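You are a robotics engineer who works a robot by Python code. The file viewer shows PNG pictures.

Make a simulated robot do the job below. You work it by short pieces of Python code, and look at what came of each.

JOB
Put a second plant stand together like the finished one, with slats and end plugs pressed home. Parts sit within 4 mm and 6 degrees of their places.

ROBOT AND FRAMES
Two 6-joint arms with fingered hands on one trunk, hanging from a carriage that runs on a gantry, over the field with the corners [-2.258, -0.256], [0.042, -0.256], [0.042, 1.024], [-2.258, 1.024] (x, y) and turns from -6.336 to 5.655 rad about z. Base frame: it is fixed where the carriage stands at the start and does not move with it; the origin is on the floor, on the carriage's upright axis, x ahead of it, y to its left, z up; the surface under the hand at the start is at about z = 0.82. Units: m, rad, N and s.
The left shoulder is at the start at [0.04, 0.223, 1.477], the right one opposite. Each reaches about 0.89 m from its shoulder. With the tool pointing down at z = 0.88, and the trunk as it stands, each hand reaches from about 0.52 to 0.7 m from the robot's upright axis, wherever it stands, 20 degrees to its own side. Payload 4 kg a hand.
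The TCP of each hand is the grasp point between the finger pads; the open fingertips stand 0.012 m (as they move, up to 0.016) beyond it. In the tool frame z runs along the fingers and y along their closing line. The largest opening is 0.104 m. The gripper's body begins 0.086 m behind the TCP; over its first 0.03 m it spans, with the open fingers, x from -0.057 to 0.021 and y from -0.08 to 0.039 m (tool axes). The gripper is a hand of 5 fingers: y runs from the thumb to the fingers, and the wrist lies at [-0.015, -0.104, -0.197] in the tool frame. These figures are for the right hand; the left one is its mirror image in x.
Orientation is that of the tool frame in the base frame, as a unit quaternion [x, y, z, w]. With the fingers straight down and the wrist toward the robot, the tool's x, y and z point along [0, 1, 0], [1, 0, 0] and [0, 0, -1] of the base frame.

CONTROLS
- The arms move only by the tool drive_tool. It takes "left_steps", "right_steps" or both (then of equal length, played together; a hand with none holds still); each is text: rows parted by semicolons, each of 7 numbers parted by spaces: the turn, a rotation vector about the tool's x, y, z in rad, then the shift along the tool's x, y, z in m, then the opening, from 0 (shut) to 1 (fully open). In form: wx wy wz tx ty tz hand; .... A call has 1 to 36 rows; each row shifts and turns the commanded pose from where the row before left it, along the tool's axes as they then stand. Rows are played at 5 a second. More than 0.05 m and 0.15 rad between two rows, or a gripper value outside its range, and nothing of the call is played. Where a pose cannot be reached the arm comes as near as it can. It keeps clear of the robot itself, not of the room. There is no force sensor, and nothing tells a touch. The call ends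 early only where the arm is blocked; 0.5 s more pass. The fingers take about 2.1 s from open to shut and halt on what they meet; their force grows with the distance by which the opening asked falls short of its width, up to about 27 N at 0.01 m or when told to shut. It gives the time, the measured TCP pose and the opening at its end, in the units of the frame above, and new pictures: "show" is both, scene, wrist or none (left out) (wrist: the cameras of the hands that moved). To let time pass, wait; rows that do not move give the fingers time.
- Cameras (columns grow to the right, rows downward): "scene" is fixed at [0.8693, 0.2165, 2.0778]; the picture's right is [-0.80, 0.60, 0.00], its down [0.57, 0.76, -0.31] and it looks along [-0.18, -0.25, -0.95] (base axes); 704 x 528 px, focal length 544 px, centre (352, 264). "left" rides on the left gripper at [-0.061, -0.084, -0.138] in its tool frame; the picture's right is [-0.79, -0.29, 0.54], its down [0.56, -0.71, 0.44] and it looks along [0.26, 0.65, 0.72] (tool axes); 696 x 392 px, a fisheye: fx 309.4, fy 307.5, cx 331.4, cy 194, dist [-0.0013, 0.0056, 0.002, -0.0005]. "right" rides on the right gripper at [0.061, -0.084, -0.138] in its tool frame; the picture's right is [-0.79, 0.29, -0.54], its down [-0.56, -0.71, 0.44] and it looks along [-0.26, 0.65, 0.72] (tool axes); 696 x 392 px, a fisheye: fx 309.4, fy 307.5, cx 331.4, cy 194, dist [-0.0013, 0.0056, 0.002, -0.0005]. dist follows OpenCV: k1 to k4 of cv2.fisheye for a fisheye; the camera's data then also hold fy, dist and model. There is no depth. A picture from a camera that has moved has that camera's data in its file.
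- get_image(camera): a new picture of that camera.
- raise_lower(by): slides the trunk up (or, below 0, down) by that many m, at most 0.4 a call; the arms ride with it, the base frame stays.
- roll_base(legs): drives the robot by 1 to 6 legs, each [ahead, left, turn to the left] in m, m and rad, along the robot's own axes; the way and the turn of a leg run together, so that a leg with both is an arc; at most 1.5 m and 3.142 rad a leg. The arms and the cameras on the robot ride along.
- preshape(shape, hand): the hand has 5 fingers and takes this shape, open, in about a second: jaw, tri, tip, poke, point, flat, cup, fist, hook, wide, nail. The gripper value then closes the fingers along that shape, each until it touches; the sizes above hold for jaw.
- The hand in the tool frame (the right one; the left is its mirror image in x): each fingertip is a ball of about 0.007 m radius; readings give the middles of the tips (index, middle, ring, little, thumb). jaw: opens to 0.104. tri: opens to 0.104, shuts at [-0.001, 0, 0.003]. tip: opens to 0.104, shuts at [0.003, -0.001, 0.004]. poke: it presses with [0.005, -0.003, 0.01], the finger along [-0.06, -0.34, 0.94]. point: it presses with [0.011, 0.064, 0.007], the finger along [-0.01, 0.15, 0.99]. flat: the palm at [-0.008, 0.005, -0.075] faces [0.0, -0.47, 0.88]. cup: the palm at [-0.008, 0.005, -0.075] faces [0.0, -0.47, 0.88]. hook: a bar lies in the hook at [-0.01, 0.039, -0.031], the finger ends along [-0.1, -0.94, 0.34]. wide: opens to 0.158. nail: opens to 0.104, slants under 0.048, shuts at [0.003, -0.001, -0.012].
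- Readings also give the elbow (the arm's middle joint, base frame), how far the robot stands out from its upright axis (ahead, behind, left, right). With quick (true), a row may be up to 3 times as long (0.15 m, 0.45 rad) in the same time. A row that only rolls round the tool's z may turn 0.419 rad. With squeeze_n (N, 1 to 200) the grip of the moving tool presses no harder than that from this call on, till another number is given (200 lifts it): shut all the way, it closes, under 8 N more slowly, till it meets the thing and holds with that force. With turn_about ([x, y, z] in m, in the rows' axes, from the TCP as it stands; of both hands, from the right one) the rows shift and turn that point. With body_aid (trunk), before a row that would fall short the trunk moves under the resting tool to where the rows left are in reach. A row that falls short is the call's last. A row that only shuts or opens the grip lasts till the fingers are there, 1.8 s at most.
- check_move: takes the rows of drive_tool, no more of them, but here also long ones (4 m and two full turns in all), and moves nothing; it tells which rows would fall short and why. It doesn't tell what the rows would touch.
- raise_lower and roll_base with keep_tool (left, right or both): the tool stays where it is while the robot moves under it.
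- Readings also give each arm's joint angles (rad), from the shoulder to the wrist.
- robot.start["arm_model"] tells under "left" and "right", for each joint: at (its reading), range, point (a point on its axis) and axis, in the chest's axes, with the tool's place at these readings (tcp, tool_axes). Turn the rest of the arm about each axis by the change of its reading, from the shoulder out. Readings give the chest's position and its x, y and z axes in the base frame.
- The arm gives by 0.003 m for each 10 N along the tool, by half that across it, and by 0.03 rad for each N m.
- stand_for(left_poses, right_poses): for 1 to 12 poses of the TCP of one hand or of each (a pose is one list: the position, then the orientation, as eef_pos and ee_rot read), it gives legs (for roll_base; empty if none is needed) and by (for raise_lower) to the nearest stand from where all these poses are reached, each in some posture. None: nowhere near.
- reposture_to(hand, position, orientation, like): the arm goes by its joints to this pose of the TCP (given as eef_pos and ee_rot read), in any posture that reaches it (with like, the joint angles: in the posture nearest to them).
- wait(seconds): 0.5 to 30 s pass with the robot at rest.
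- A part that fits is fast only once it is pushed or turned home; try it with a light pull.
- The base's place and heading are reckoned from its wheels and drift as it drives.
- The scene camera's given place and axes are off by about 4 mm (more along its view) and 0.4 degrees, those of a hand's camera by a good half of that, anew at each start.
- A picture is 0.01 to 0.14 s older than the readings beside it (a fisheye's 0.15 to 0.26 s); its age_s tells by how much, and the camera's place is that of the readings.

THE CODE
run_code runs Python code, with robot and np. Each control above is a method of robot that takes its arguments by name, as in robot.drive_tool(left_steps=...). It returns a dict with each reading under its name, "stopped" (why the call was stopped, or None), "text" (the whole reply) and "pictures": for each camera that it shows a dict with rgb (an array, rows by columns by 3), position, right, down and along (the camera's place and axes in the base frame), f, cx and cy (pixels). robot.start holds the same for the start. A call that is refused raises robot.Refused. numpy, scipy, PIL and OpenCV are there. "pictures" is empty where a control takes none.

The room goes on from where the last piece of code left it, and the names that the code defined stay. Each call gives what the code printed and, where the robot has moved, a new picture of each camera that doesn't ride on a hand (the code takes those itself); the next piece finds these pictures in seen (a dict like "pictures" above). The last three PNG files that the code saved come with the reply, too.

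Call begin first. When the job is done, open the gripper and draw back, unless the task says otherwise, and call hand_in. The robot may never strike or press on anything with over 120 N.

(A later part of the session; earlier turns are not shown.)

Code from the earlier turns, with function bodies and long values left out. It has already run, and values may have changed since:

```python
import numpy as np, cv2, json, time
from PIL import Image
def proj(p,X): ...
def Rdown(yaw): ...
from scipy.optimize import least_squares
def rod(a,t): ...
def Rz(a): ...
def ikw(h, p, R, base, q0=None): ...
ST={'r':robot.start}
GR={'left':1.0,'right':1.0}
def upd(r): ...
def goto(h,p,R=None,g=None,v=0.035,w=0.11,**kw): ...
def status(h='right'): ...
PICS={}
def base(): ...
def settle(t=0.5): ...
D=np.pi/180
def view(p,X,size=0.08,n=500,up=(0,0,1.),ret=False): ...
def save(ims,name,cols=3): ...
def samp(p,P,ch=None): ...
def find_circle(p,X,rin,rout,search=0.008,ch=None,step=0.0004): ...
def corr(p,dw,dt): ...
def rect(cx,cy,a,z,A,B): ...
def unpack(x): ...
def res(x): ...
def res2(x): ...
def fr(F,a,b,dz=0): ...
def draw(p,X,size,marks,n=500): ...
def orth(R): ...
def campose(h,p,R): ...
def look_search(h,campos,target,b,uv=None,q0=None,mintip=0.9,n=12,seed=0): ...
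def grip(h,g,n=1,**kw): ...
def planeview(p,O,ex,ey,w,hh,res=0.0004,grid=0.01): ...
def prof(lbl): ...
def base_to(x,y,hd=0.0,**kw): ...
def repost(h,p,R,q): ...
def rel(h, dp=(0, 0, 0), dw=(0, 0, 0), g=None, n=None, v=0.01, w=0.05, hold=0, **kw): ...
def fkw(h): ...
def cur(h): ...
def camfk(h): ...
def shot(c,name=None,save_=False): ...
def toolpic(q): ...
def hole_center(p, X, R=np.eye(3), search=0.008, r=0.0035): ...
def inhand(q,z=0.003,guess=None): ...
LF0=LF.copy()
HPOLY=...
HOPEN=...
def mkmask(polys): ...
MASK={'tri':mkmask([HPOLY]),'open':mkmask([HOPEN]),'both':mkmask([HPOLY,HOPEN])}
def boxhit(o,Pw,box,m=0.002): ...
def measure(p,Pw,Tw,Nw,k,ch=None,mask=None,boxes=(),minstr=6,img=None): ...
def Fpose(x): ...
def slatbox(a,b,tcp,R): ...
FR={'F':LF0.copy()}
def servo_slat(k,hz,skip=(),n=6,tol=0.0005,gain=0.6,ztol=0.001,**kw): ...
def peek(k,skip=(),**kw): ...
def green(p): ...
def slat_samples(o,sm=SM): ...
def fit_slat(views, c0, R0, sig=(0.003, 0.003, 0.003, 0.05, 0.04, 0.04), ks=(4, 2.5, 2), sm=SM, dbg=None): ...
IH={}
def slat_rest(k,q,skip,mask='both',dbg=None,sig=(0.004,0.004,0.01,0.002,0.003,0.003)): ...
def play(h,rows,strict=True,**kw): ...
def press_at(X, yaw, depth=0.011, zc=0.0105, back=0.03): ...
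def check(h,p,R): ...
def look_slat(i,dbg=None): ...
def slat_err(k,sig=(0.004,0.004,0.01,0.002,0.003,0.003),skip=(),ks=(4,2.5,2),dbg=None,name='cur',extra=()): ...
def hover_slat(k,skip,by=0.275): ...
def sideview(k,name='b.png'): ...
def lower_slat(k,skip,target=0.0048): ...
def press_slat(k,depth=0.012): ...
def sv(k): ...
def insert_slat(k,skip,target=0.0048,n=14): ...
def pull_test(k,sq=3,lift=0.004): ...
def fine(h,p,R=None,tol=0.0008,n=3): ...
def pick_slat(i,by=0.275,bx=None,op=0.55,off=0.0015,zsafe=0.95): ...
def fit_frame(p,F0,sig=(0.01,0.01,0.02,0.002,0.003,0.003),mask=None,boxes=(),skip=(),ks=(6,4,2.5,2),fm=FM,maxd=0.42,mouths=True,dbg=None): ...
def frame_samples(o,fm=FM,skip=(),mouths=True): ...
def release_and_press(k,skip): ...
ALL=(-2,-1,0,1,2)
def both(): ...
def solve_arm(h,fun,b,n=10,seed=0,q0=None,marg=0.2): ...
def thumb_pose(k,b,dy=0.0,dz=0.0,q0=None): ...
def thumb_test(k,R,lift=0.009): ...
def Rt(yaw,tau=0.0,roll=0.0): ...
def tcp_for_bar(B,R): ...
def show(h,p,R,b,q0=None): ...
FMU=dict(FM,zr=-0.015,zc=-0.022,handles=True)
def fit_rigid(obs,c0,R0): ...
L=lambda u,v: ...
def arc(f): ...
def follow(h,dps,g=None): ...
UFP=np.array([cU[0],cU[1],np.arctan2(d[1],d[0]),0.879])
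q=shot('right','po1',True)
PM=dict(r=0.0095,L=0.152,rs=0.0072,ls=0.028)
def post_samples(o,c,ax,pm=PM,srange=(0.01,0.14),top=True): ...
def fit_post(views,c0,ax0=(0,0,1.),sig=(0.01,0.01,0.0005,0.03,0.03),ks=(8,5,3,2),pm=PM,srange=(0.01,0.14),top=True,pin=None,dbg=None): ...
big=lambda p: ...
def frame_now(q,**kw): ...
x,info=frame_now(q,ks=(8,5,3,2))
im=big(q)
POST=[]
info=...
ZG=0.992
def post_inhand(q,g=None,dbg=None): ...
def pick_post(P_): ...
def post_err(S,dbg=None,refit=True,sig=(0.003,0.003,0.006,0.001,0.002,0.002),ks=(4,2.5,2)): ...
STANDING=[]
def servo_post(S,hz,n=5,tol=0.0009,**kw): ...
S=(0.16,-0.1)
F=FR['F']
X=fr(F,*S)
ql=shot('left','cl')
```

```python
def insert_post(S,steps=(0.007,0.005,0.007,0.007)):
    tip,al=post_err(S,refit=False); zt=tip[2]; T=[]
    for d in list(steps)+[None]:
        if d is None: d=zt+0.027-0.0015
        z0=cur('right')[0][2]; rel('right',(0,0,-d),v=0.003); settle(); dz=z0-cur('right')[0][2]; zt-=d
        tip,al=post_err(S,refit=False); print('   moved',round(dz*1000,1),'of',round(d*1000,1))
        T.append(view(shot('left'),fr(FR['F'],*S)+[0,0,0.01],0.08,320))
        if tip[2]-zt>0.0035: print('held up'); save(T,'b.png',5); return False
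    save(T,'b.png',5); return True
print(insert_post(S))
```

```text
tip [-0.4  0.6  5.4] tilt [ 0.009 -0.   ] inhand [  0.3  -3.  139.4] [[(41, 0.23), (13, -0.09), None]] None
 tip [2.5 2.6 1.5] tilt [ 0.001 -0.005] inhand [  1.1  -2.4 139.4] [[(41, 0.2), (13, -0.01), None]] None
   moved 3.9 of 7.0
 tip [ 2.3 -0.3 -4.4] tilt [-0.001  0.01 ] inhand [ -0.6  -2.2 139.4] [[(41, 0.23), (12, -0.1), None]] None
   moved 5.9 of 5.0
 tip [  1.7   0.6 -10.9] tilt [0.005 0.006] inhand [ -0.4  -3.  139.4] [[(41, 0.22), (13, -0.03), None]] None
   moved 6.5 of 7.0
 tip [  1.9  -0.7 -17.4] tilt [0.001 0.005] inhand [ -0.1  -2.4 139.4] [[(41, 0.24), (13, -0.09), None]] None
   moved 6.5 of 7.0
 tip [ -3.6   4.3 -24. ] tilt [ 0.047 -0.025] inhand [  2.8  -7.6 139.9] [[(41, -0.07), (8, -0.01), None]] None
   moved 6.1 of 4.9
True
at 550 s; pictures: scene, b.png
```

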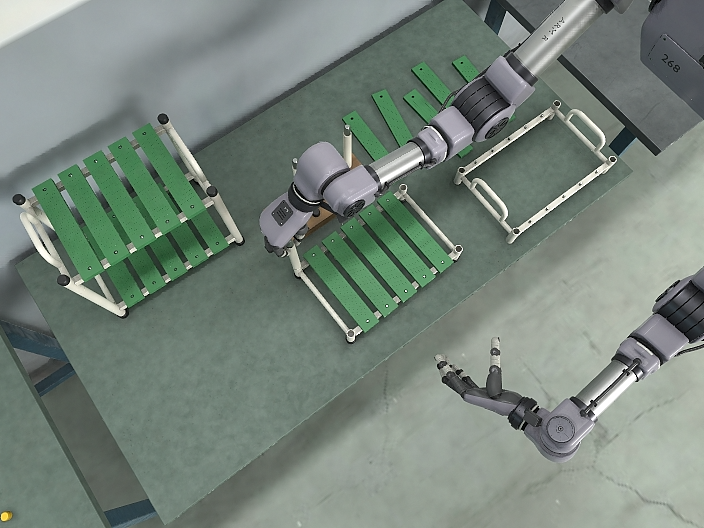

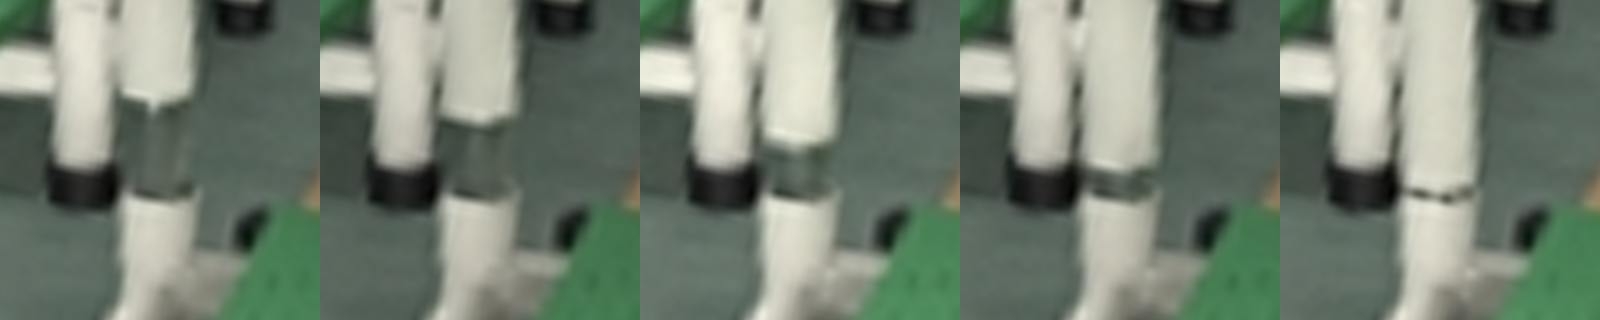

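```python
def seat_post(S):
    z0=cur('right')[0][2]; rel('right',(0,0,-0.011),v=0.002,hold=2,squeeze_n=25); print(' pushed',round((z0-cur('right')[0][2])*1000,1),'tcp over tube top',round(cur('right')[0][2]-FR['F'][3],4))
    T=[view(shot('left'),fr(FR['F'],*S)+[0,0,0.01],0.08,400)]
    ex=0.011-(z0-cur('right')[0][2]); rel('right',(0,0,max(0,ex-0.001)),v=0.003)
    grip('right',0.35); rel('right',(0,0,0.075),v=0.015); settle()
    ql=shot('left','cl'); T+=[view(ql,fr(FR['F'],*S)+[0,0,0.01],0.08,400),view(ql,fr(FR['F'],*S)+[0,0,0.08],0.32,400)]; save(T,'b.png')
    STANDING.append((fr(FR['F'],*S)+[0,0,0.09],np.eye(3),(0.011,0.011,0.095)))
seat_post(S)
```

```text
pushed 5.3 tcp over tube top 0.1376
at 555 s; pictures: scene, b.png
```

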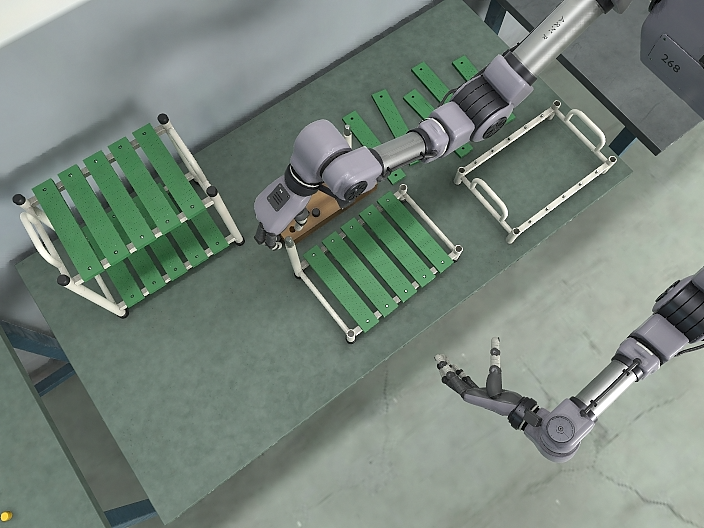

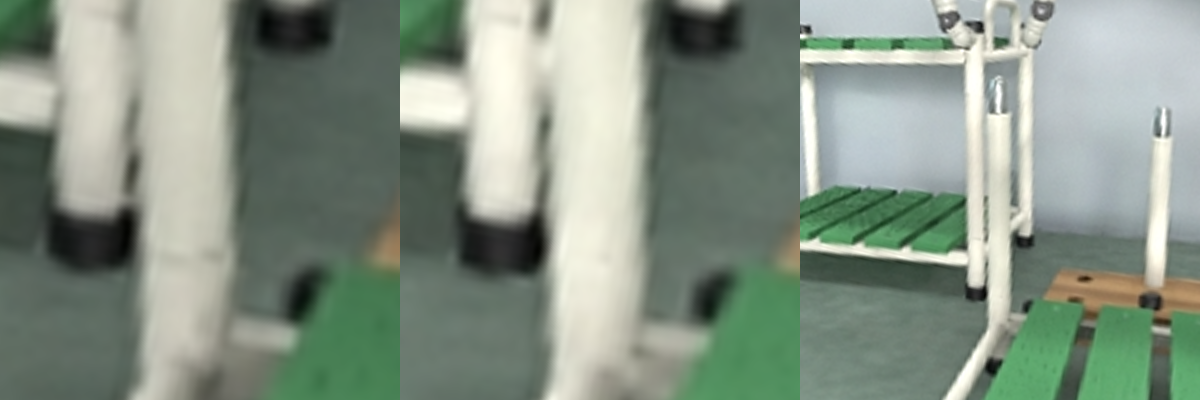

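```python
def locate_post(px,py=-0.3155):
    goto('right',(px+0.005,py-0.015,1.10),Rdown(0),g=0.4); settle(); q=shot('right','cur')
    c,ax,info=fit_post([(q,MASK['both'])],(px,py,0.852),sig=(0.01,0.01,0.0005,0.01,0.01)); print(' post at',c,ax,info); return c+ax*0.136*0.5*[1,1,0]
p,R=cur('right'); goto('right',(0.64,-0.22,1.11),Rdown(0))
P_=locate_post(0.628); pick_post(P_)
goto('right',(0.63,-0.17,1.10),Rdown(0),v=0.025)
base_to(0.04,0.31); settle(); status()
S=(0.16,0.1); F=FR['F']; X=fr(F,*S)
goto('right',(0.66,-0.04,1.10),Rdown(0),v=0.02); settle()
post_err(S,sig=(0.01,0.01,0.02,0.002,0.003,0.003),ks=(8,5,3,2)); print(FR['F']); Fk=FR['F'].copy()
goto('right',fr(FR['F'],*S)+[0,0,0.167+0.02],Rdown(0),v=0.02); settle()
print(servo_post(S,0.005,dbg='a.png',sig=(0.001,0.001,0.002,0.001,0.002,0.002))); print(FR['F']-Fk)
ql=shot('left','cl'); save([view(ql,fr(FR['F'],*S)+[0,0,0.01],0.09,500),view(PICS['cur'],fr(FR['F'],*S)+[0,0,0.01],0.07,500)],'b.png')
```

```text
post at [ 0.6281 -0.316   0.8521] [-0.0107  0.0006  0.9999] [[(44, 0.1), (13, -0.08), (12, -0.02)]]
 before [-0.0028  0.0009  0.1406] [ 0.008  -0.0145 -0.9999] [[(40, 0.09), (13, -0.01), None]]
 open 0.0081 [ 0.006   0.0106  0.0042 -0.0103  0.0107  0.0047  0.0003 -0.0142  0.0031]
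 closed [-0.0031  0.0004  0.1406] [ 0.0066 -0.0137 -0.9999] [[(40, 0.1), (13, -0.1), None]]
 lifted [-0.0009 -0.0003  0.1404] [-0.0078 -0.0074 -0.9999] [[(40, 0.18), (13, -0.05), None]] 0.0081
t 575.3 right [0.6302 0.0148 1.1024] z [ 0.0025 -0.0005 -1.    ] y [ 1.     -0.0097  0.0025] open 0.0072 q [0.438, 0.082, 0.0, 1.731, 0.077, -1.52, 0.017] base [0.039, 0.3143, -0.004] chest [0.0408, 0.3154, 1.4476]
goto off by [-0.001  -0.0035  0.001 ] 0.002664774987237196
 tip [-86.  -83.9  42.9] tilt [0.01  0.017] inhand [ -4.2  -2.5 140.3] [[(38, 0.15), (13, -0.03), None]] [16, 16, 0, 71, 15]
[ 0.5831 -0.0657  0.0318  0.8908]
 tip [-2.  -2.8 18.9] tilt [0.011 0.017] inhand [ -4.3  -2.4 140.3] [[(40, 0.17), (11, -0.04), None]] [2, 3, 0, 16, 21]
 tip [-1.2 -0.3  5. ] tilt [0.002 0.007] inhand [ -4.5  -2.5 140.3] [[(40, 0.19), (11, 0.01), None]] [0, 4, 0, 16, 22]
 tip [-0.   1.4  5.6] tilt [ 0.001 -0.007] inhand [ -4.4  -2.5 140.3] [[(40, 0.2), (10, -0.08), None]] [0, 4, 0, 16, 23]
 tip [1.5 0.9 5. ] tilt [-0.009 -0.009] inhand [ -2.7  -1.4 140.4] [[(40, 0.18), (13, -0.03), None]] [0, 3, 0, 16, 23]
 tip [ 0.3 -0.3  4.1] tilt [ 0.001 -0.003] inhand [ -2.7  -1.5 140.4] [[(40, 0.17), (10, -0.04), None]] [0, 3, 0, 16, 22]
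True
[-0.001   0.0011  0.0003 -0.0002]
at 583 s; pictures: scene, f.png, a.png, b.png
```

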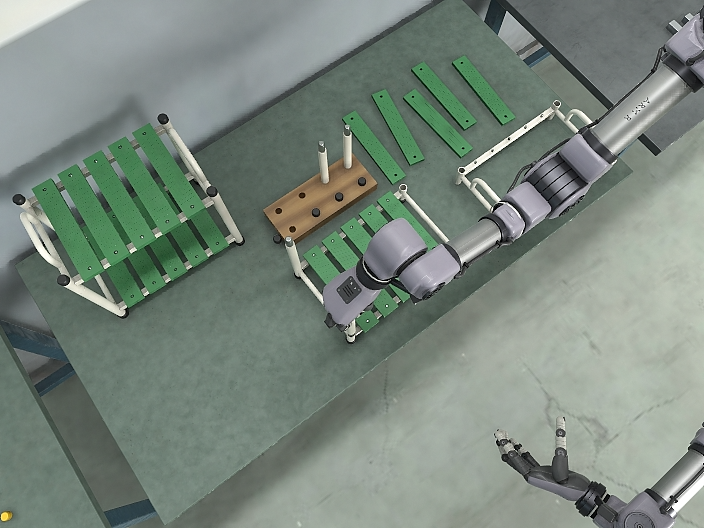

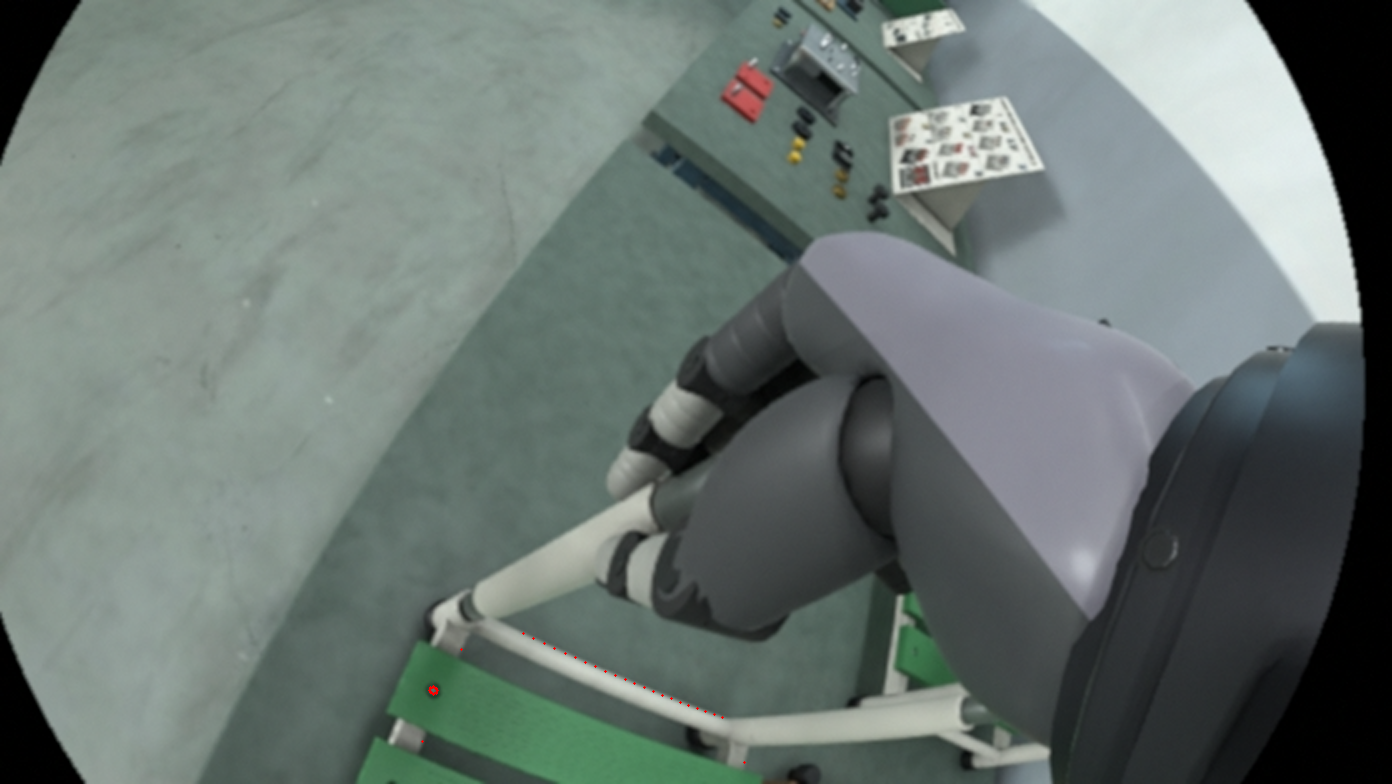

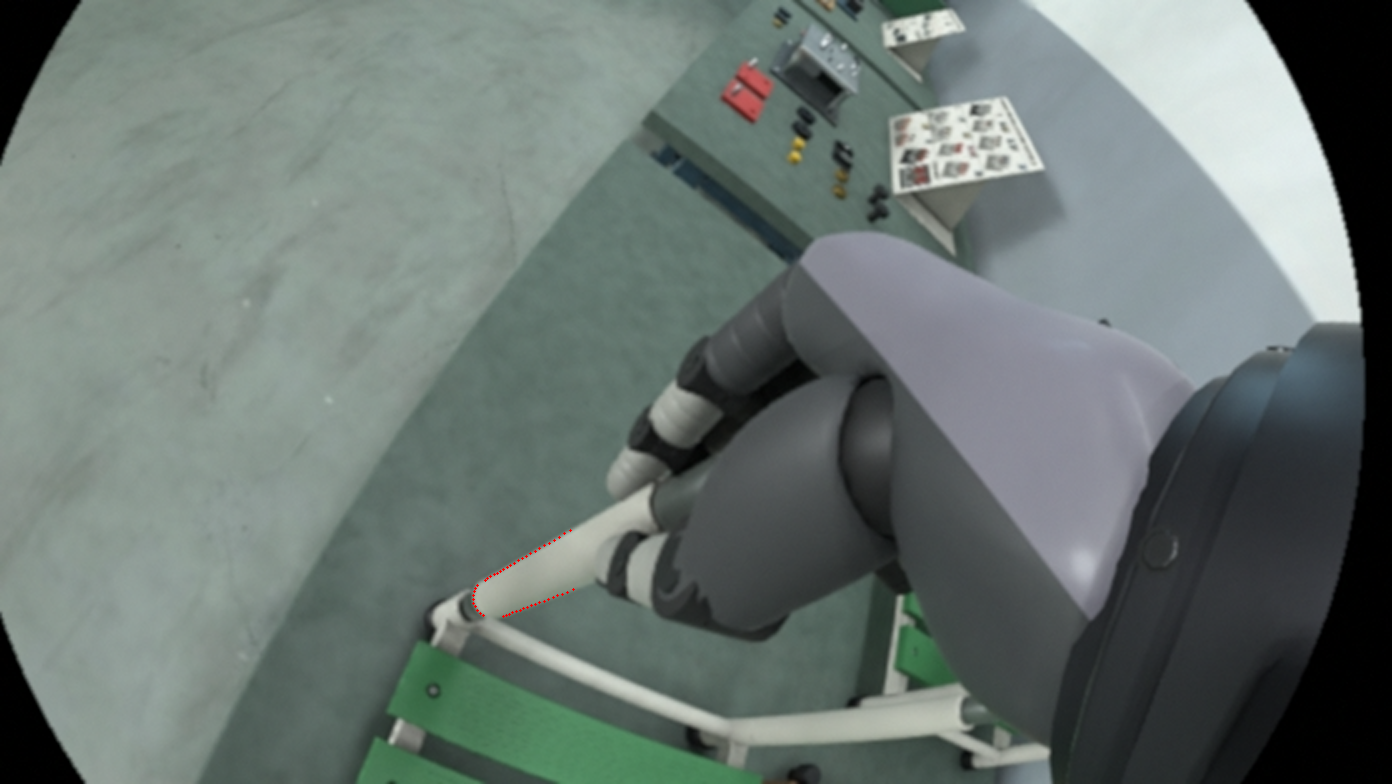

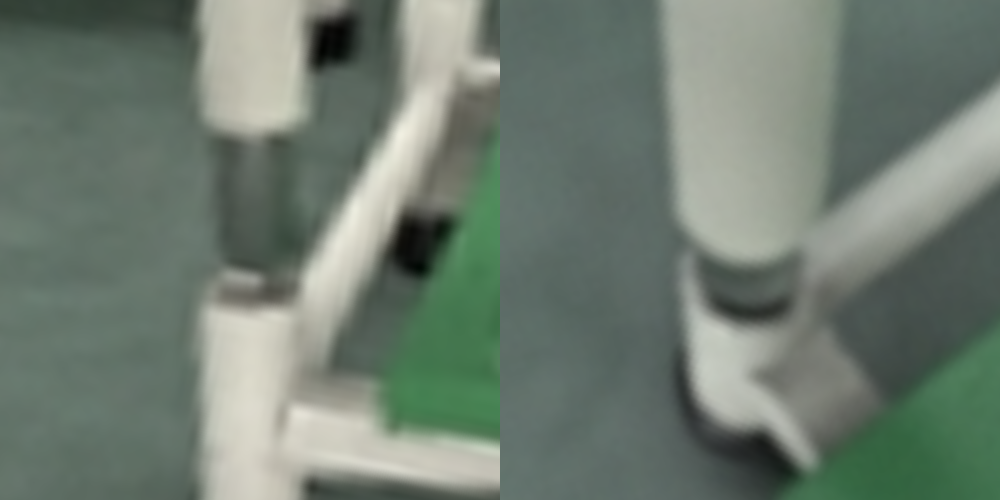

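```python
ok=insert_post(S); assert ok
seat_post(S); Image.open('b.png').save('c.png')
goto('right',(0.60,-0.03,1.12),Rdown(0))
base_to(-0.05,0.125); settle()
P_=locate_post(0.5575); pick_post(P_)
goto('right',(0.53,-0.17,1.10),Rdown(0),v=0.025)
base_to(-0.13,0.31); settle(); status()
S=(-0.16,0.1)
goto('right',(0.46,-0.05,1.10),Rdown(0),v=0.02); settle()
post_err(S,sig=(0.01,0.01,0.02,0.002,0.003,0.003),ks=(8,5,3,2)); print(FR['F']); Fk=FR['F'].copy()
goto('right',fr(FR['F'],*S)+[0,0,0.167+0.02],Rdown(0),v=0.02); settle()
print(servo_post(S,0.005,dbg='a.png',sig=(0.001,0.001,0.002,0.001,0.002,0.002))); print(FR['F']-Fk)
ql=shot('left','cl'); save([view(ql,fr(FR['F'],*S)+[0,0,0.01],0.09,500),view(PICS['cur'],fr(FR['F'],*S)+[0,0,0.01],0.07,500)],'b.png')
Image.open('c.png').save('d.png')
```

```text
tip [ 0.3 -0.3  4. ] tilt [ 0.001 -0.003] inhand [ -2.7  -1.4 140.4] [[(40, 0.16), (10, -0.04), None]] None
 tip [ 1.5  0.1 -1.4] tilt [-0.001 -0.004] inhand [ -2.7  -1.4 140.4] [[(40, 0.14), (11, -0.05), None]] None
   moved 5.4 of 7.0
 tip [ 2.  -1.8 -6.3] tilt [-0.001  0.003] inhand [ -3.5  -1.4 140.4] [[(40, 0.14), (12, -0.05), None]] None
   moved 4.9 of 5.0
 tip [  1.1  -2.  -14.8] tilt [-0.009  0.004] inhand [ -3.4  -0.3 140.4] [[(38, 0.12), (12, -0.06), None]] None
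   moved 8.4 of 7.0
 tip [  1.8  -2.7 -21.1] tilt [-0.016  0.012] inhand [ -4.6   0.5 140.4] [[(37, 0.16), (12, 0.01), None]] None
   moved 6.4 of 7.0
 tip [  1.8  -2.  -25.8] tilt [-0.014  0.009] inhand [ -4.3   0.4 140.4] [[(37, 0.15), (9, -0.01), None]] None
   moved 4.7 of 3.5
 pushed 4.2 tcp over tube top 0.1375
goto off by [0.0019 0.0027 0.0008] 0.0063289368616604915
goto off by [-0.0034  0.0001 -0.0016] 0.005165592720392272
 post at [ 0.5588 -0.3169  0.8521] [-0.013   0.0043  0.9999] [[(43, 0.06), (13, -0.12), (13, -0.05)]]
 before [-0.001   0.0001  0.1402] [ 0.0033 -0.0064 -1.    ] [[(41, 0.16), (12, -0.03), None]]
 open 0.0077 [ 0.0065  0.0092  0.0041 -0.0094  0.0093  0.0035  0.0005 -0.0157  0.0026]
 closed [-0.0012 -0.0003  0.1402] [ 0.0009 -0.0061 -1.    ] [[(41, 0.12), (13, -0.02), None]]
 lifted [ 0.0005 -0.0017  0.14  ] [-0.0121  0.0044 -0.9999] [[(41, 0.18), (13, -0.03), None]] 0.0087
t 619.9 right [0.4531 0.0327 1.1019] z [ 0.0079 -0.005  -1.    ] y [1.     0.0063 0.0079] open 0.0087 q [0.414, 0.044, 0.0, 1.772, 0.038, -1.532, 0.007] base [-0.1325, 0.3157, 0.004] chest [-0.1311, 0.3137, 1.4469]
goto off by [-0.0004  0.0014 -0.0034] 0.0055191946783259786
 tip [ 36.2 -77.8  40. ] tilt [ 0.007 -0.001] inhand [ -0.8  -1.7 139.9] [[(41, 0.22), (13, -0.04), None]] [32, 4, 0, 54, 25]
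[ 0.5819 -0.0681  0.0304  0.8901]
goto off by [-0.0014 -0.0014  0.0028] 0.005781120148359905
 tip [-3.9 -1.3 23.2] tilt [0.002 0.002] inhand [ -1.1  -1.8 139.9] [[(41, 0.25), (13, -0.07), None]] [16, 2, 0, 32, 22]
 tip [-3.8 -0.2  5.1] tilt [ 0.036 -0.006] inhand [ -0.5  -6.1 139.9] [[(41, 0.2), (11, -0.03), None]] [16, 2, 0, 32, 22]
 tip [1.7 0.4 5.3] tilt [-0.006 -0.002] inhand [  0.3  -4.  139.9] [[(41, 0.22), (13, -0.1), None]] [16, 2, 0, 16, 23]
 tip [ 2.1 -0.3  4.8] tilt [-0.008  0.004] inhand [ -0.2  -3.6 139.9] [[(41, 0.24), (13, -0.03), None]] [16, 2, 0, 16, 23]
 tip [0.6 0.5 3.9] tilt [0.    0.001] inhand [ -0.3  -3.7 139.9] [[(41, 0.25), (13, -0.08), None]] [16, 2, 0, 16, 23]
True
[-0.     -0.0007  0.0014  0.0008]
at 628 s; pictures: scene, a.png, b.png, d.png
```

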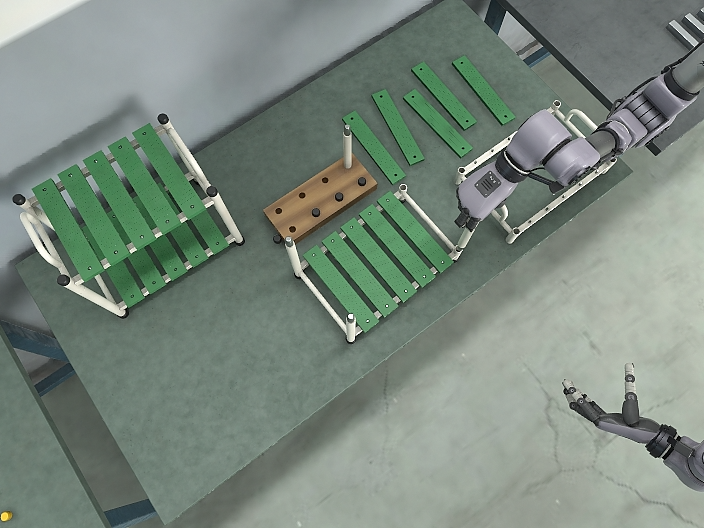

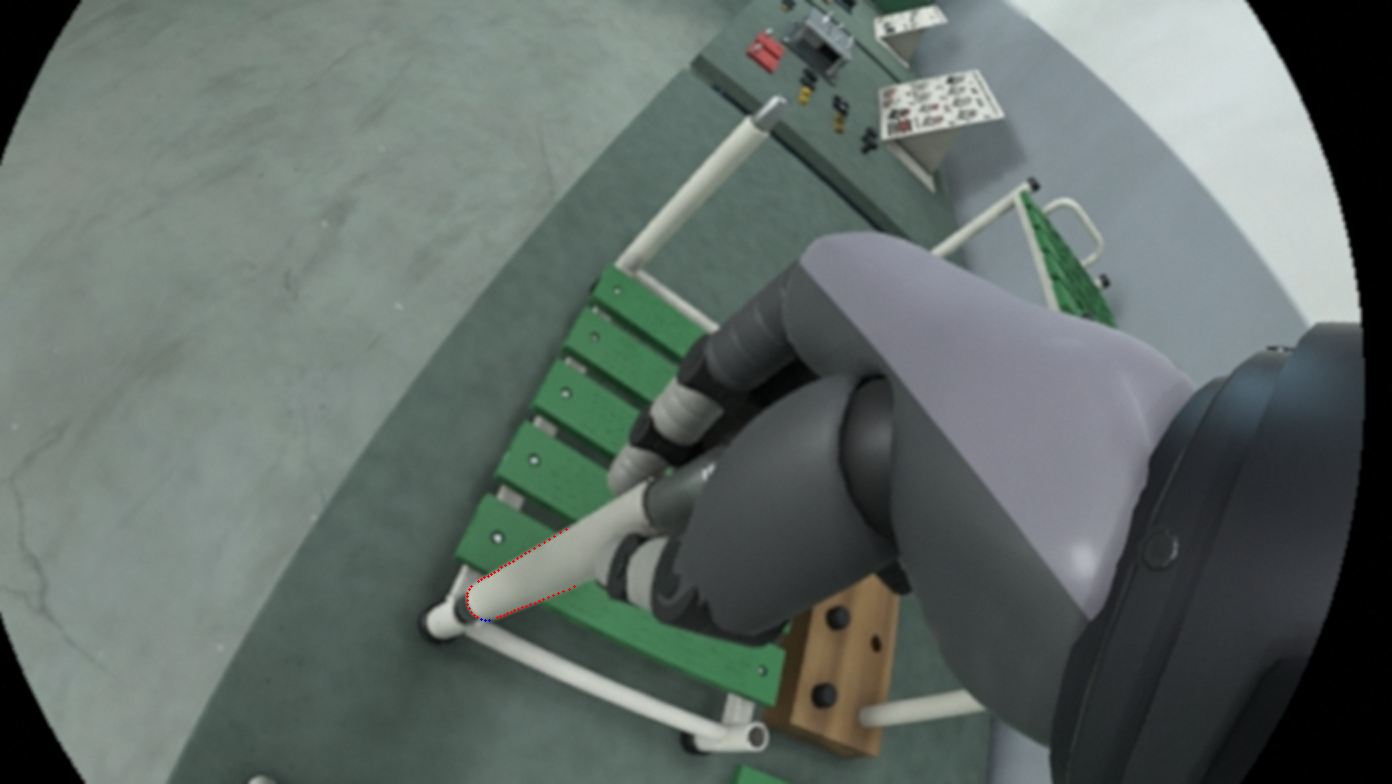

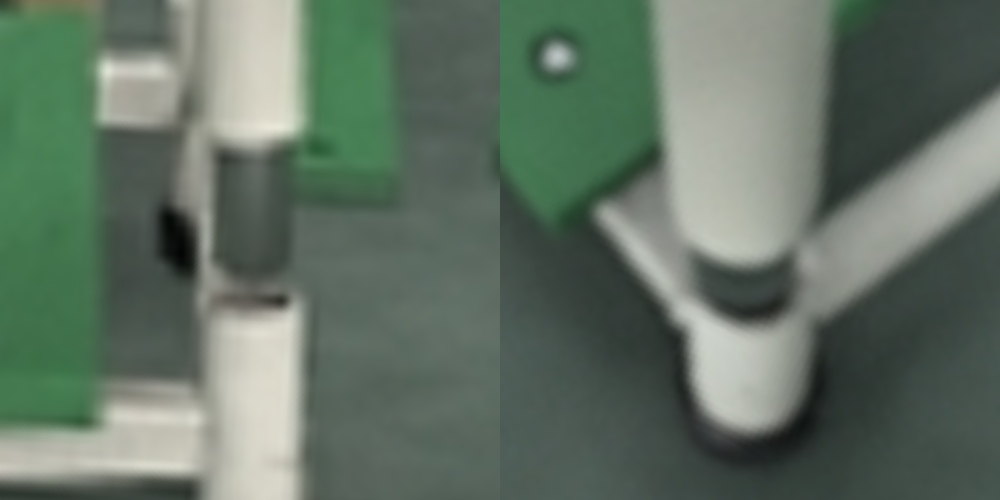

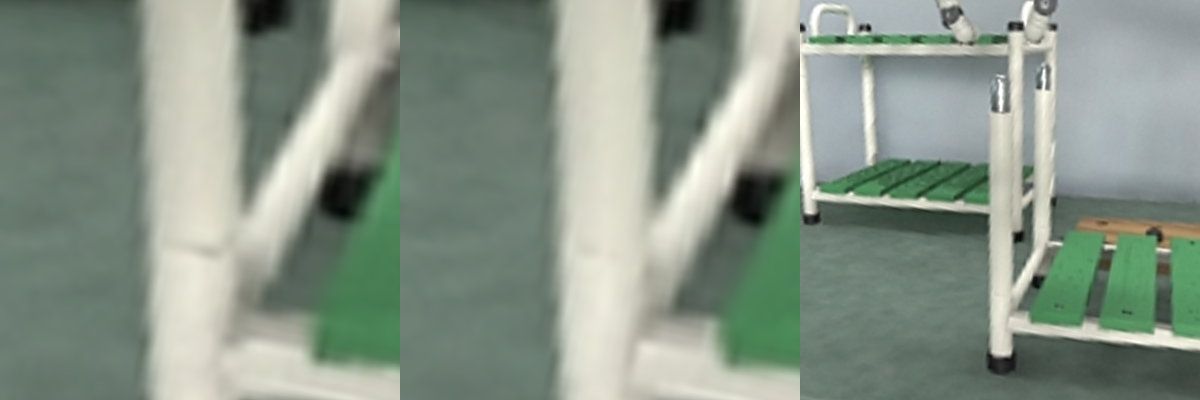

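```python
ok=insert_post(S); assert ok
seat_post(S); Image.open('b.png').save('c.png')
goto('right',(0.45,0.0,1.125),Rdown(0))
base_to(-0.13,0.125); settle()
P_=locate_post(0.488); pick_post(P_)
S=(-0.16,-0.1)
goto('right',(0.45,-0.20,1.10),Rdown(0),v=0.02); settle()
post_err(S,sig=(0.01,0.01,0.02,0.002,0.003,0.003),ks=(8,5,3,2)); print(FR['F']); Fk=FR['F'].copy()
goto('right',fr(FR['F'],*S)+[0,0,0.167+0.02],Rdown(0),v=0.02); settle()
print(servo_post(S,0.005,dbg='a.png',n=6)); print(FR['F']-Fk)
ql=shot('left','cl'); save([view(ql,fr(FR['F'],*S)+[0,0,0.01],0.09,500),view(PICS['cur'],fr(FR['F'],*S)+[0,0,0.01],0.07,500)],'b.png')
Image.open('c.png').save('d.png')
```

```text
tip [0.6 0.5 3.9] tilt [0.    0.001] inhand [ -0.3  -3.7 139.9] [[(41, 0.25), (13, -0.1), None]] None
 tip [ 1.3  1.7 -1.6] tilt [-0.002 -0.002] inhand [ -0.3  -3.6 139.9] [[(41, 0.23), (13, -0.09), None]] None
   moved 5.5 of 7.0
 tip [ 0.   0.6 -7.3] tilt [-0.003  0.008] inhand [ -1.6  -2.9 139.9] [[(40, 0.23), (12, -0.03), None]] None
   moved 5.7 of 5.0
 tip [  0.8   0.7 -14.1] tilt [-0.002  0.002] inhand [ -0.9  -3.4 140. ] [[(41, 0.22), (12, -0.16), None]] None
   moved 6.7 of 7.0
 tip [  1.5  -0.4 -21.5] tilt [-0.005 -0.   ] inhand [ -0.4  -3.  140. ] [[(39, 0.22), (11, -0.07), None]] None
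   moved 7.3 of 7.0
 tip [  1.9  -0.3 -25.1] tilt [-0.011  0.009] inhand [ -1.7  -2.2 140. ] [[(39, 0.23), (9, -0.08), None]] None
   moved 3.6 of 3.4
 pushed 5.3 tcp over tube top 0.1367
 post at [ 0.4883 -0.3177  0.852 ] [-0.0099  0.0034  0.9999] [[(37, 0.06), (13, -0.06), (13, 0.02)]]
 before [-0.0012 -0.0004  0.1394] [ 0.004  -0.0041 -1.    ] [[(41, 0.14), (13, -0.05), None]]
 open 0.0118 [ 0.0068  0.0118  0.0038 -0.01    0.0106  0.0035  0.0004 -0.0151  0.0027]
 closed [-0.0012 -0.0006  0.1393] [ 0.0069  0.0006 -1.    ] [[(41, 0.12), (13, -0.0), None]]
 lifted [-0.0018 -0.0017  0.1391] [ 0.0112  0.0082 -0.9999] [[(41, 0.2), (13, -0.01), None]] 0.0106
 tip [ 24.7 -28.6  40.6] tilt [-0.007  0.002] inhand [ -1.9   0.5 139.2] [[(40, 0.19), (13, -0.03), None]] [16, 5, 0, 61, 25]
[ 0.5831 -0.0674  0.032   0.8913]
 tip [ 1.3 -5.4 21.2] tilt [-0.008  0.017] inhand [ -1.9   0.6 139.2] [[(40, 0.18), (13, -0.09), None]] [6, 1, 0, 45, 25]
 tip [-0.9  0.2  6.3] tilt [-0.007  0.004] inhand [ -1.8   0.6 139.2] [[(40, 0.17), (13, -0.08), None]] [0, 1, 0, 43, 25]
True
[-0.0004  0.0002  0.0011 -0.0008]
at 665 s; pictures: scene, a.png, b.png, d.png
```

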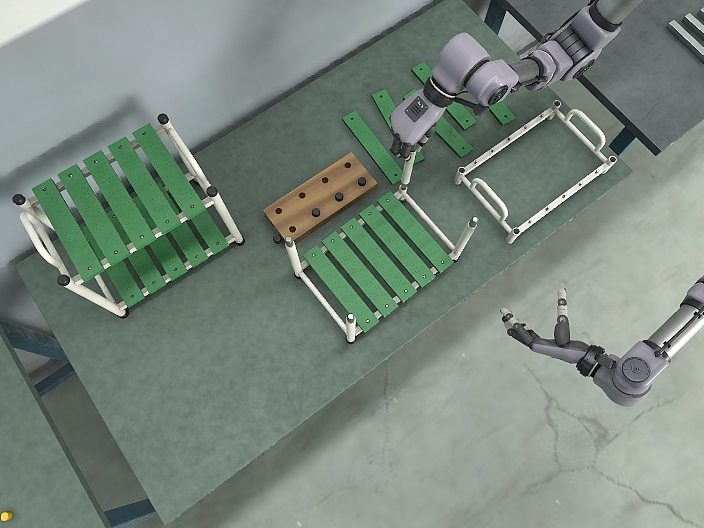

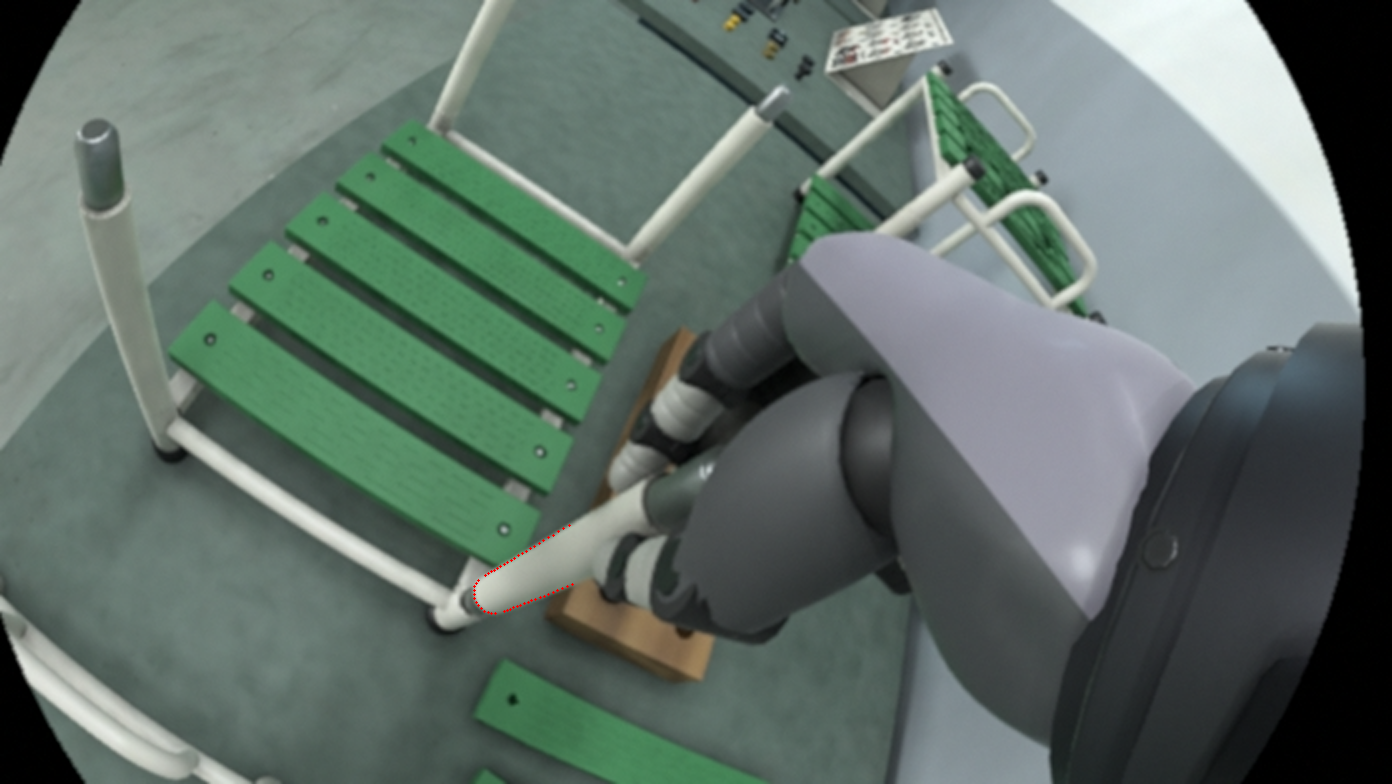

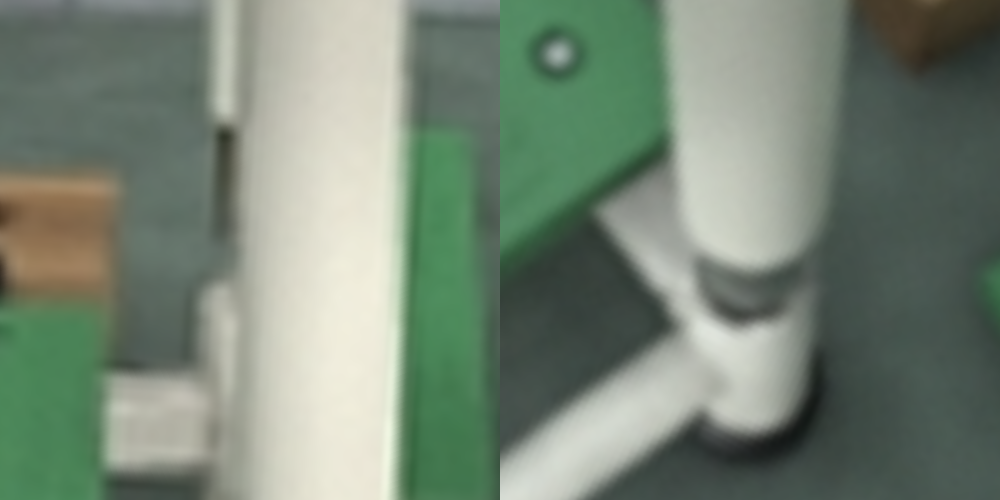

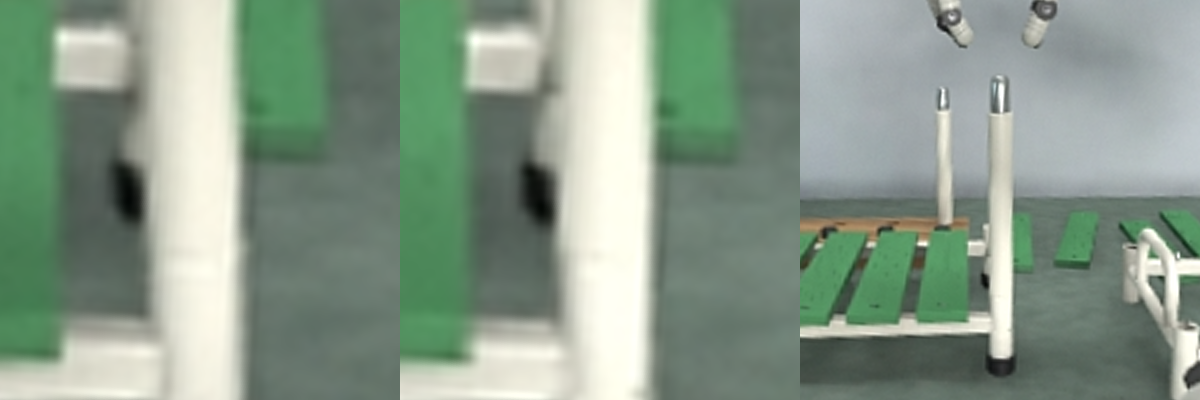

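```python
ok=insert_post(S); assert ok
seat_post(S)
views=[]
for i,(p,yw) in enumerate((((0.42,-0.20,1.14),0),((0.52,-0.22,1.14),25),((0.56,-0.14,1.16),-20))):
    t=check('right',p,Rdown(yw*D))
    if 'every' not in t: print(t); continue
    goto('right',p,Rdown(yw*D)); settle(); views.append(shot('right','pv%d'%i))
views.append(shot('scene','sc')); ql=shot('left','cl')
save([v['rgb'] for v in views[:3]]+[ql['rgb']],'a.png',2)
F=FR['F']
for S in ((-.16,-.1),(-.16,.1),(.16,.1),(.16,-.1)):
    c0=fr(F,*S); c,ax,info=fit_post([(v,MASK['both'] if v['cam']=='right' else None) for v in views],c0,sig=(0.002,0.002,0.0005,0.03,0.03),ks=(5,3,2),srange=(0.015,0.145),pm=dict(PM,L=0.151))
    print(S,np.round((c-c0)*1000,1),'top off',np.round((c+ax*0.175-c0)[:2]*1000,1),ax,info)
```

```text
tip [-0.9  0.2  6.3] tilt [-0.008  0.004] inhand [ -1.8   0.6 139.2] [[(40, 0.18), (13, -0.09), None]] None
 tip [ 0.2 -0.5 -0.9] tilt [-0.007  0.005] inhand [ -1.8   0.4 139.3] [[(40, 0.18), (13, -0.08), None]] None
   moved 7.2 of 7.0
 tip [ 0.6 -1.4 -6.6] tilt [-0.011  0.009] inhand [ -2.4   0.9 139.3] [[(40, 0.18), (13, -0.04), None]] None
   moved 5.7 of 5.0
 tip [  1.5  -1.2 -12.6] tilt [-0.014  0.02 ] inhand [ -3.5   1.2 139.2] [[(40, 0.17), (13, -0.0), None]] None
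   moved 6.1 of 7.0
 tip [  1.8  -1.7 -18.5] tilt [-0.023  0.017] inhand [ -3.3   2.3 139.2] [[(40, 0.17), (13, -0.09), None]] None
   moved 5.9 of 7.0
 tip [ -4.2   3.9 -25.4] tilt [ 0.024 -0.022] inhand [  0.4  -3.  139.9] [[(40, -0.13), (7, 0.13), None]] None
   moved 6.3 of 5.8
 pushed 4.8 tcp over tube top 0.1366
(-0.16, -0.1) [-0.  -0.3 -1.1] top off [ 0.3 -0.9] [ 0.0019 -0.0035  1.    ] [[(39, 0.35), (5, 0.89), (13, -0.15)], [(23, -0.32), (5, 0.23), (13, -0.07)], [None, None, None], [(44, 0.3), (8, 0.96), (12, -0.46)]]
(-0.16, 0.1) [ 1.1  1.3 -1.6] top off [ 0.6 -0.5] [-0.0025 -0.0102  0.9999] [[(28, 0.74), (2, 1.19), (13, -0.22)], [(15, 0.77), None, (13, 0.02)], [(9, -1.34), (1, -0.97), None], [(44, 0.07), (7, 0.38), (13, 0.04)]]
(0.16, 0.1) [-3.6 -3.2  0.2] top off [ 0.4 -1.2] [0.0227 0.0115 0.9997] [[(25, 0.16), (2, 0.96), (13, -0.14)], [(25, -0.61), (4, 0.49), (13, 0.41)], [(43, 0.18), (3, 0.61), (13, -0.04)], [(32, 0.1), (4, 1.0), (13, -0.9)]]
(0.16, -0.1) [-1.2 -0.6  0.1] top off [ 0.2 -0.6] [0.0079 0.0001 1.    ] [[(23, 0.0), (5, 1.06), (13, 0.12)], [(12, -0.46), (6, 0.05), None], [(33, 0.07), (7, 0.3), (13, 0.08)], [(44, -0.12), (7, 0.4), (13, -0.96)]]
at 684 s; pictures: scene, b.png, a.png
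```

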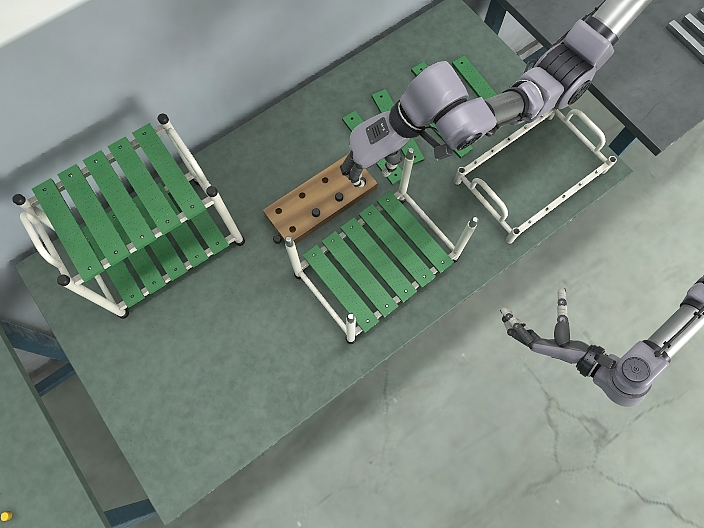

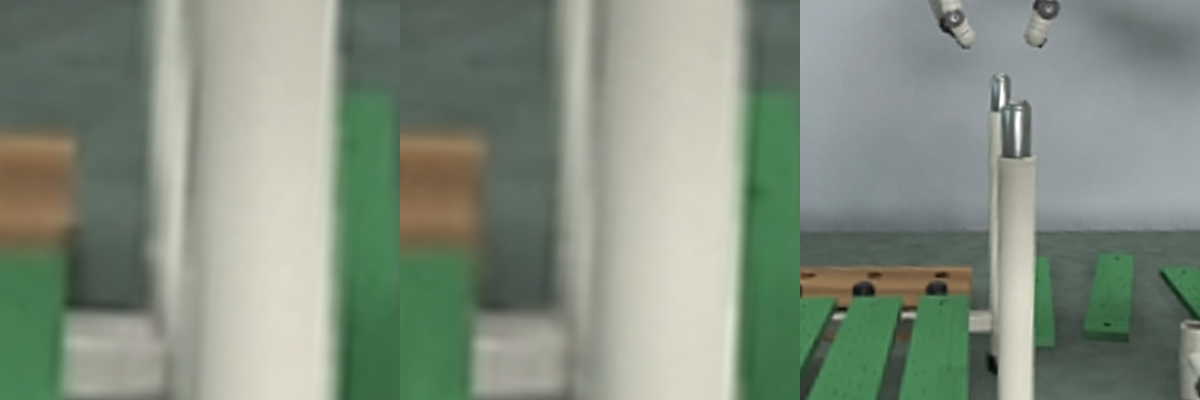

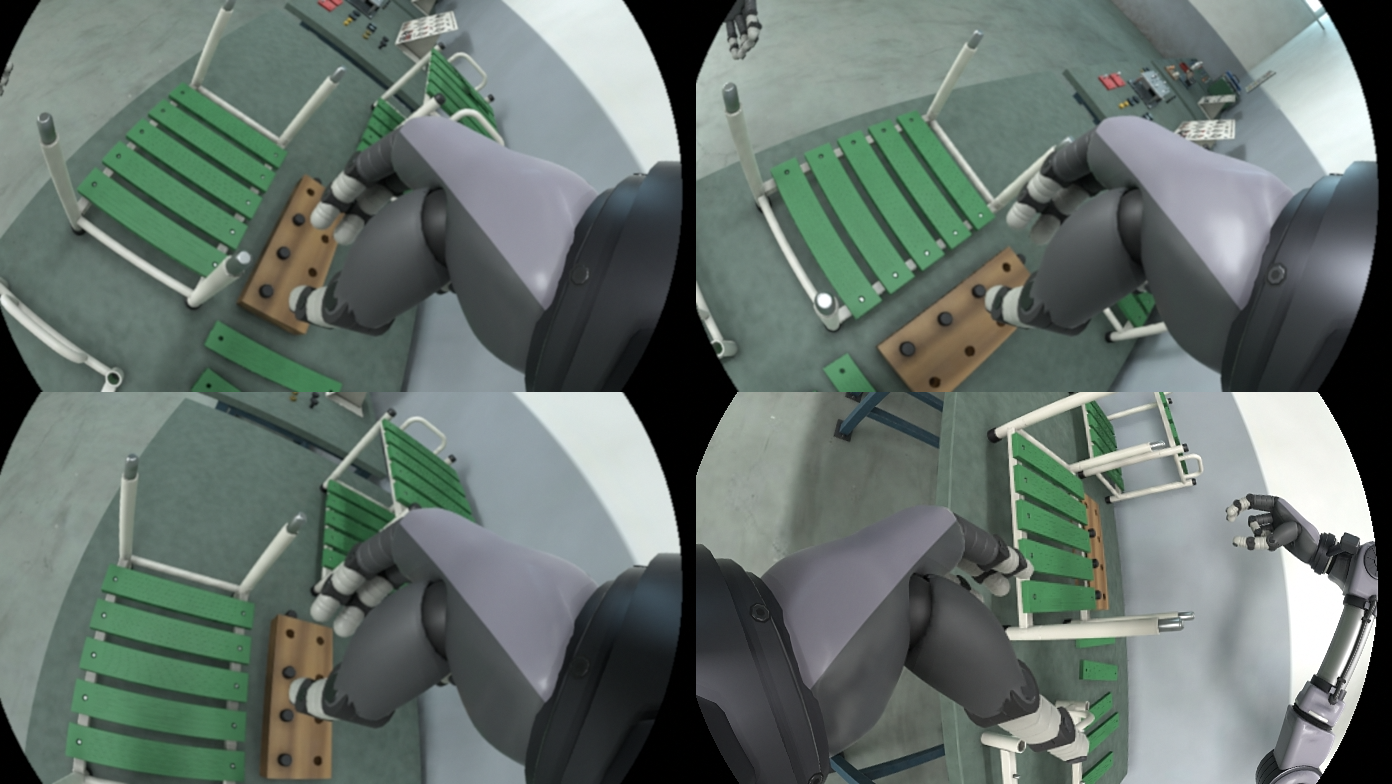

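```python
base_to(-0.42,0.125); settle(); b=base(); print(b)
LEAN=5*D
def Rside(h,yaw=0.0):
    s=1 if h=='right' else -1
    return Rz(yaw+s*np.pi/2)@rod(np.array([0,1.,0]),-LEAN)@Rdown(0)
upd(robot.preshape(shape='tri',hand='left')); GR['left']=1.0
pl=np.array([b[0]+0.54,b[1]+0.13,1.0]); pr=np.array([b[0]+0.54,b[1]-0.13,1.0])
for h,p in (('left',pl),('right',pr)):
    q,err,marg,sv_,pts=ikw(h,p,Rside(h),b,[0.5,-0.1,0,1.3,0.5,-1.6,-1.4]); t=check(h,p,Rside(h)); print(h,q,err,t)
```

```text
(-0.4215, 0.1258, np.float64(0.005499944542673213), 1.4464)
left [ 0.5279 -0.0456  0.      1.3468  0.7143 -1.7918 -1.3602] 7.472074195227928e-07 every row is in reach
right [ 0.5188 -0.0324  0.      1.3623  0.7261 -1.7915 -1.3504] 7.054487507964191e-07 every row is in reach
at 687 s; pictures: scene
```

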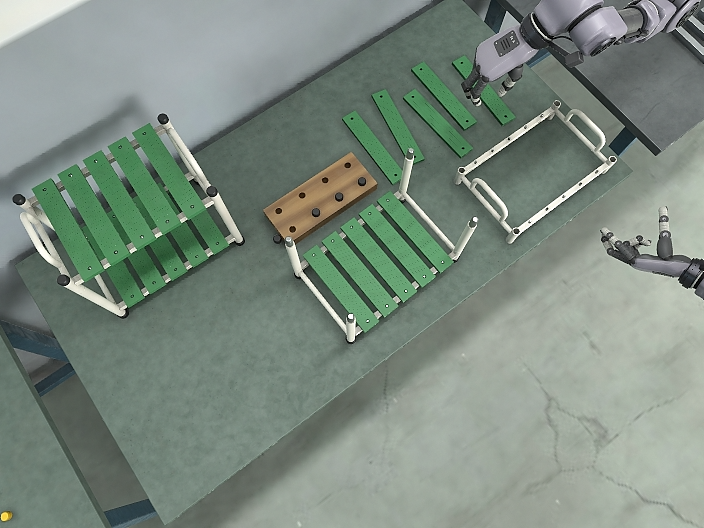

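```python
goto('left',pl,Rside('left'),g=0.35); goto('right',pr,Rside('right'),g=0.35)
base_to(-0.42,UFP[1],0.0); settle(); status(); status('left')
qr=shot('right','ur',True); ql=shot('left','ul',True)
Mf=lambda m: np.roll(m[:,::-1],-33,1)
MASK['Ltri']=Mf(MASK['tri']); MASK['Lboth']=Mf(MASK['both']); MASK['Ltri'][:,663:]=True; MASK['Lboth'][:,663:]=True
def lmask(polys):
    m=np.zeros((784,1392),np.uint8)
    for P_ in polys: cv2.fillPoly(m,[np.c_[1325.6-P_[:,0],P_[:,1]].astype(np.int32)],1)
    yy,xx=np.mgrid[:784,:1392]; m[np.hypot(xx-663,yy-388)>685]=1
    return m[::2,::2]>0
MASK['Ltri']=lmask([HPOLY]); MASK['Lboth']=lmask([HPOLY,HOPEN])
for q,m in ((qr,'both'),(ql,'Lboth')):
    x,info=fit_frame(q,UFP,mask=MASK[m],fm=FMU,ks=(10,6,3,2),sig=(0.01,0.01,0.02,0.005,0.01,0.01)); print(x-np.r_[UFP,0,0],info['n'],info['med'],info['mad'])
```

```text
t 697.9 right [ 0.1209 -0.1513  1.0008] z [ 0.0023  0.0853 -0.9964] y [-0.0059  0.9964  0.0853] open 0.0369 q [0.522, -0.031, 0.0, 1.36, 0.726, -1.794, -1.356] base [-0.4207, -0.0237, 0.01] chest [-0.42, -0.0205, 1.4465]
t 697.9 left [0.1201 0.1093 0.9997] z [ 0.0014 -0.0867 -0.9962] y [ 0.0025 -0.9962  0.0867] open 0.034 q [0.527, -0.047, 0.0, 1.347, 0.712, -1.789, -1.36] base [-0.4207, -0.0237, 0.01] chest [-0.42, -0.0205, 1.4465]
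[ 0.0006 -0.002   0.0005  0.0011  0.0053  0.0019] [34, 78, 62, 0, 1] [0.2, -0.14, 0.0, None, -0.48] 0.13
[-0.0002 -0.0013  0.0024 -0.0003 -0.0103  0.0014] [20, 75, 33, 0, 2] [-0.25, -0.45, -0.14, None, -0.55] 0.31
at 698 s; pictures: scene, ur.png, ul.png
```

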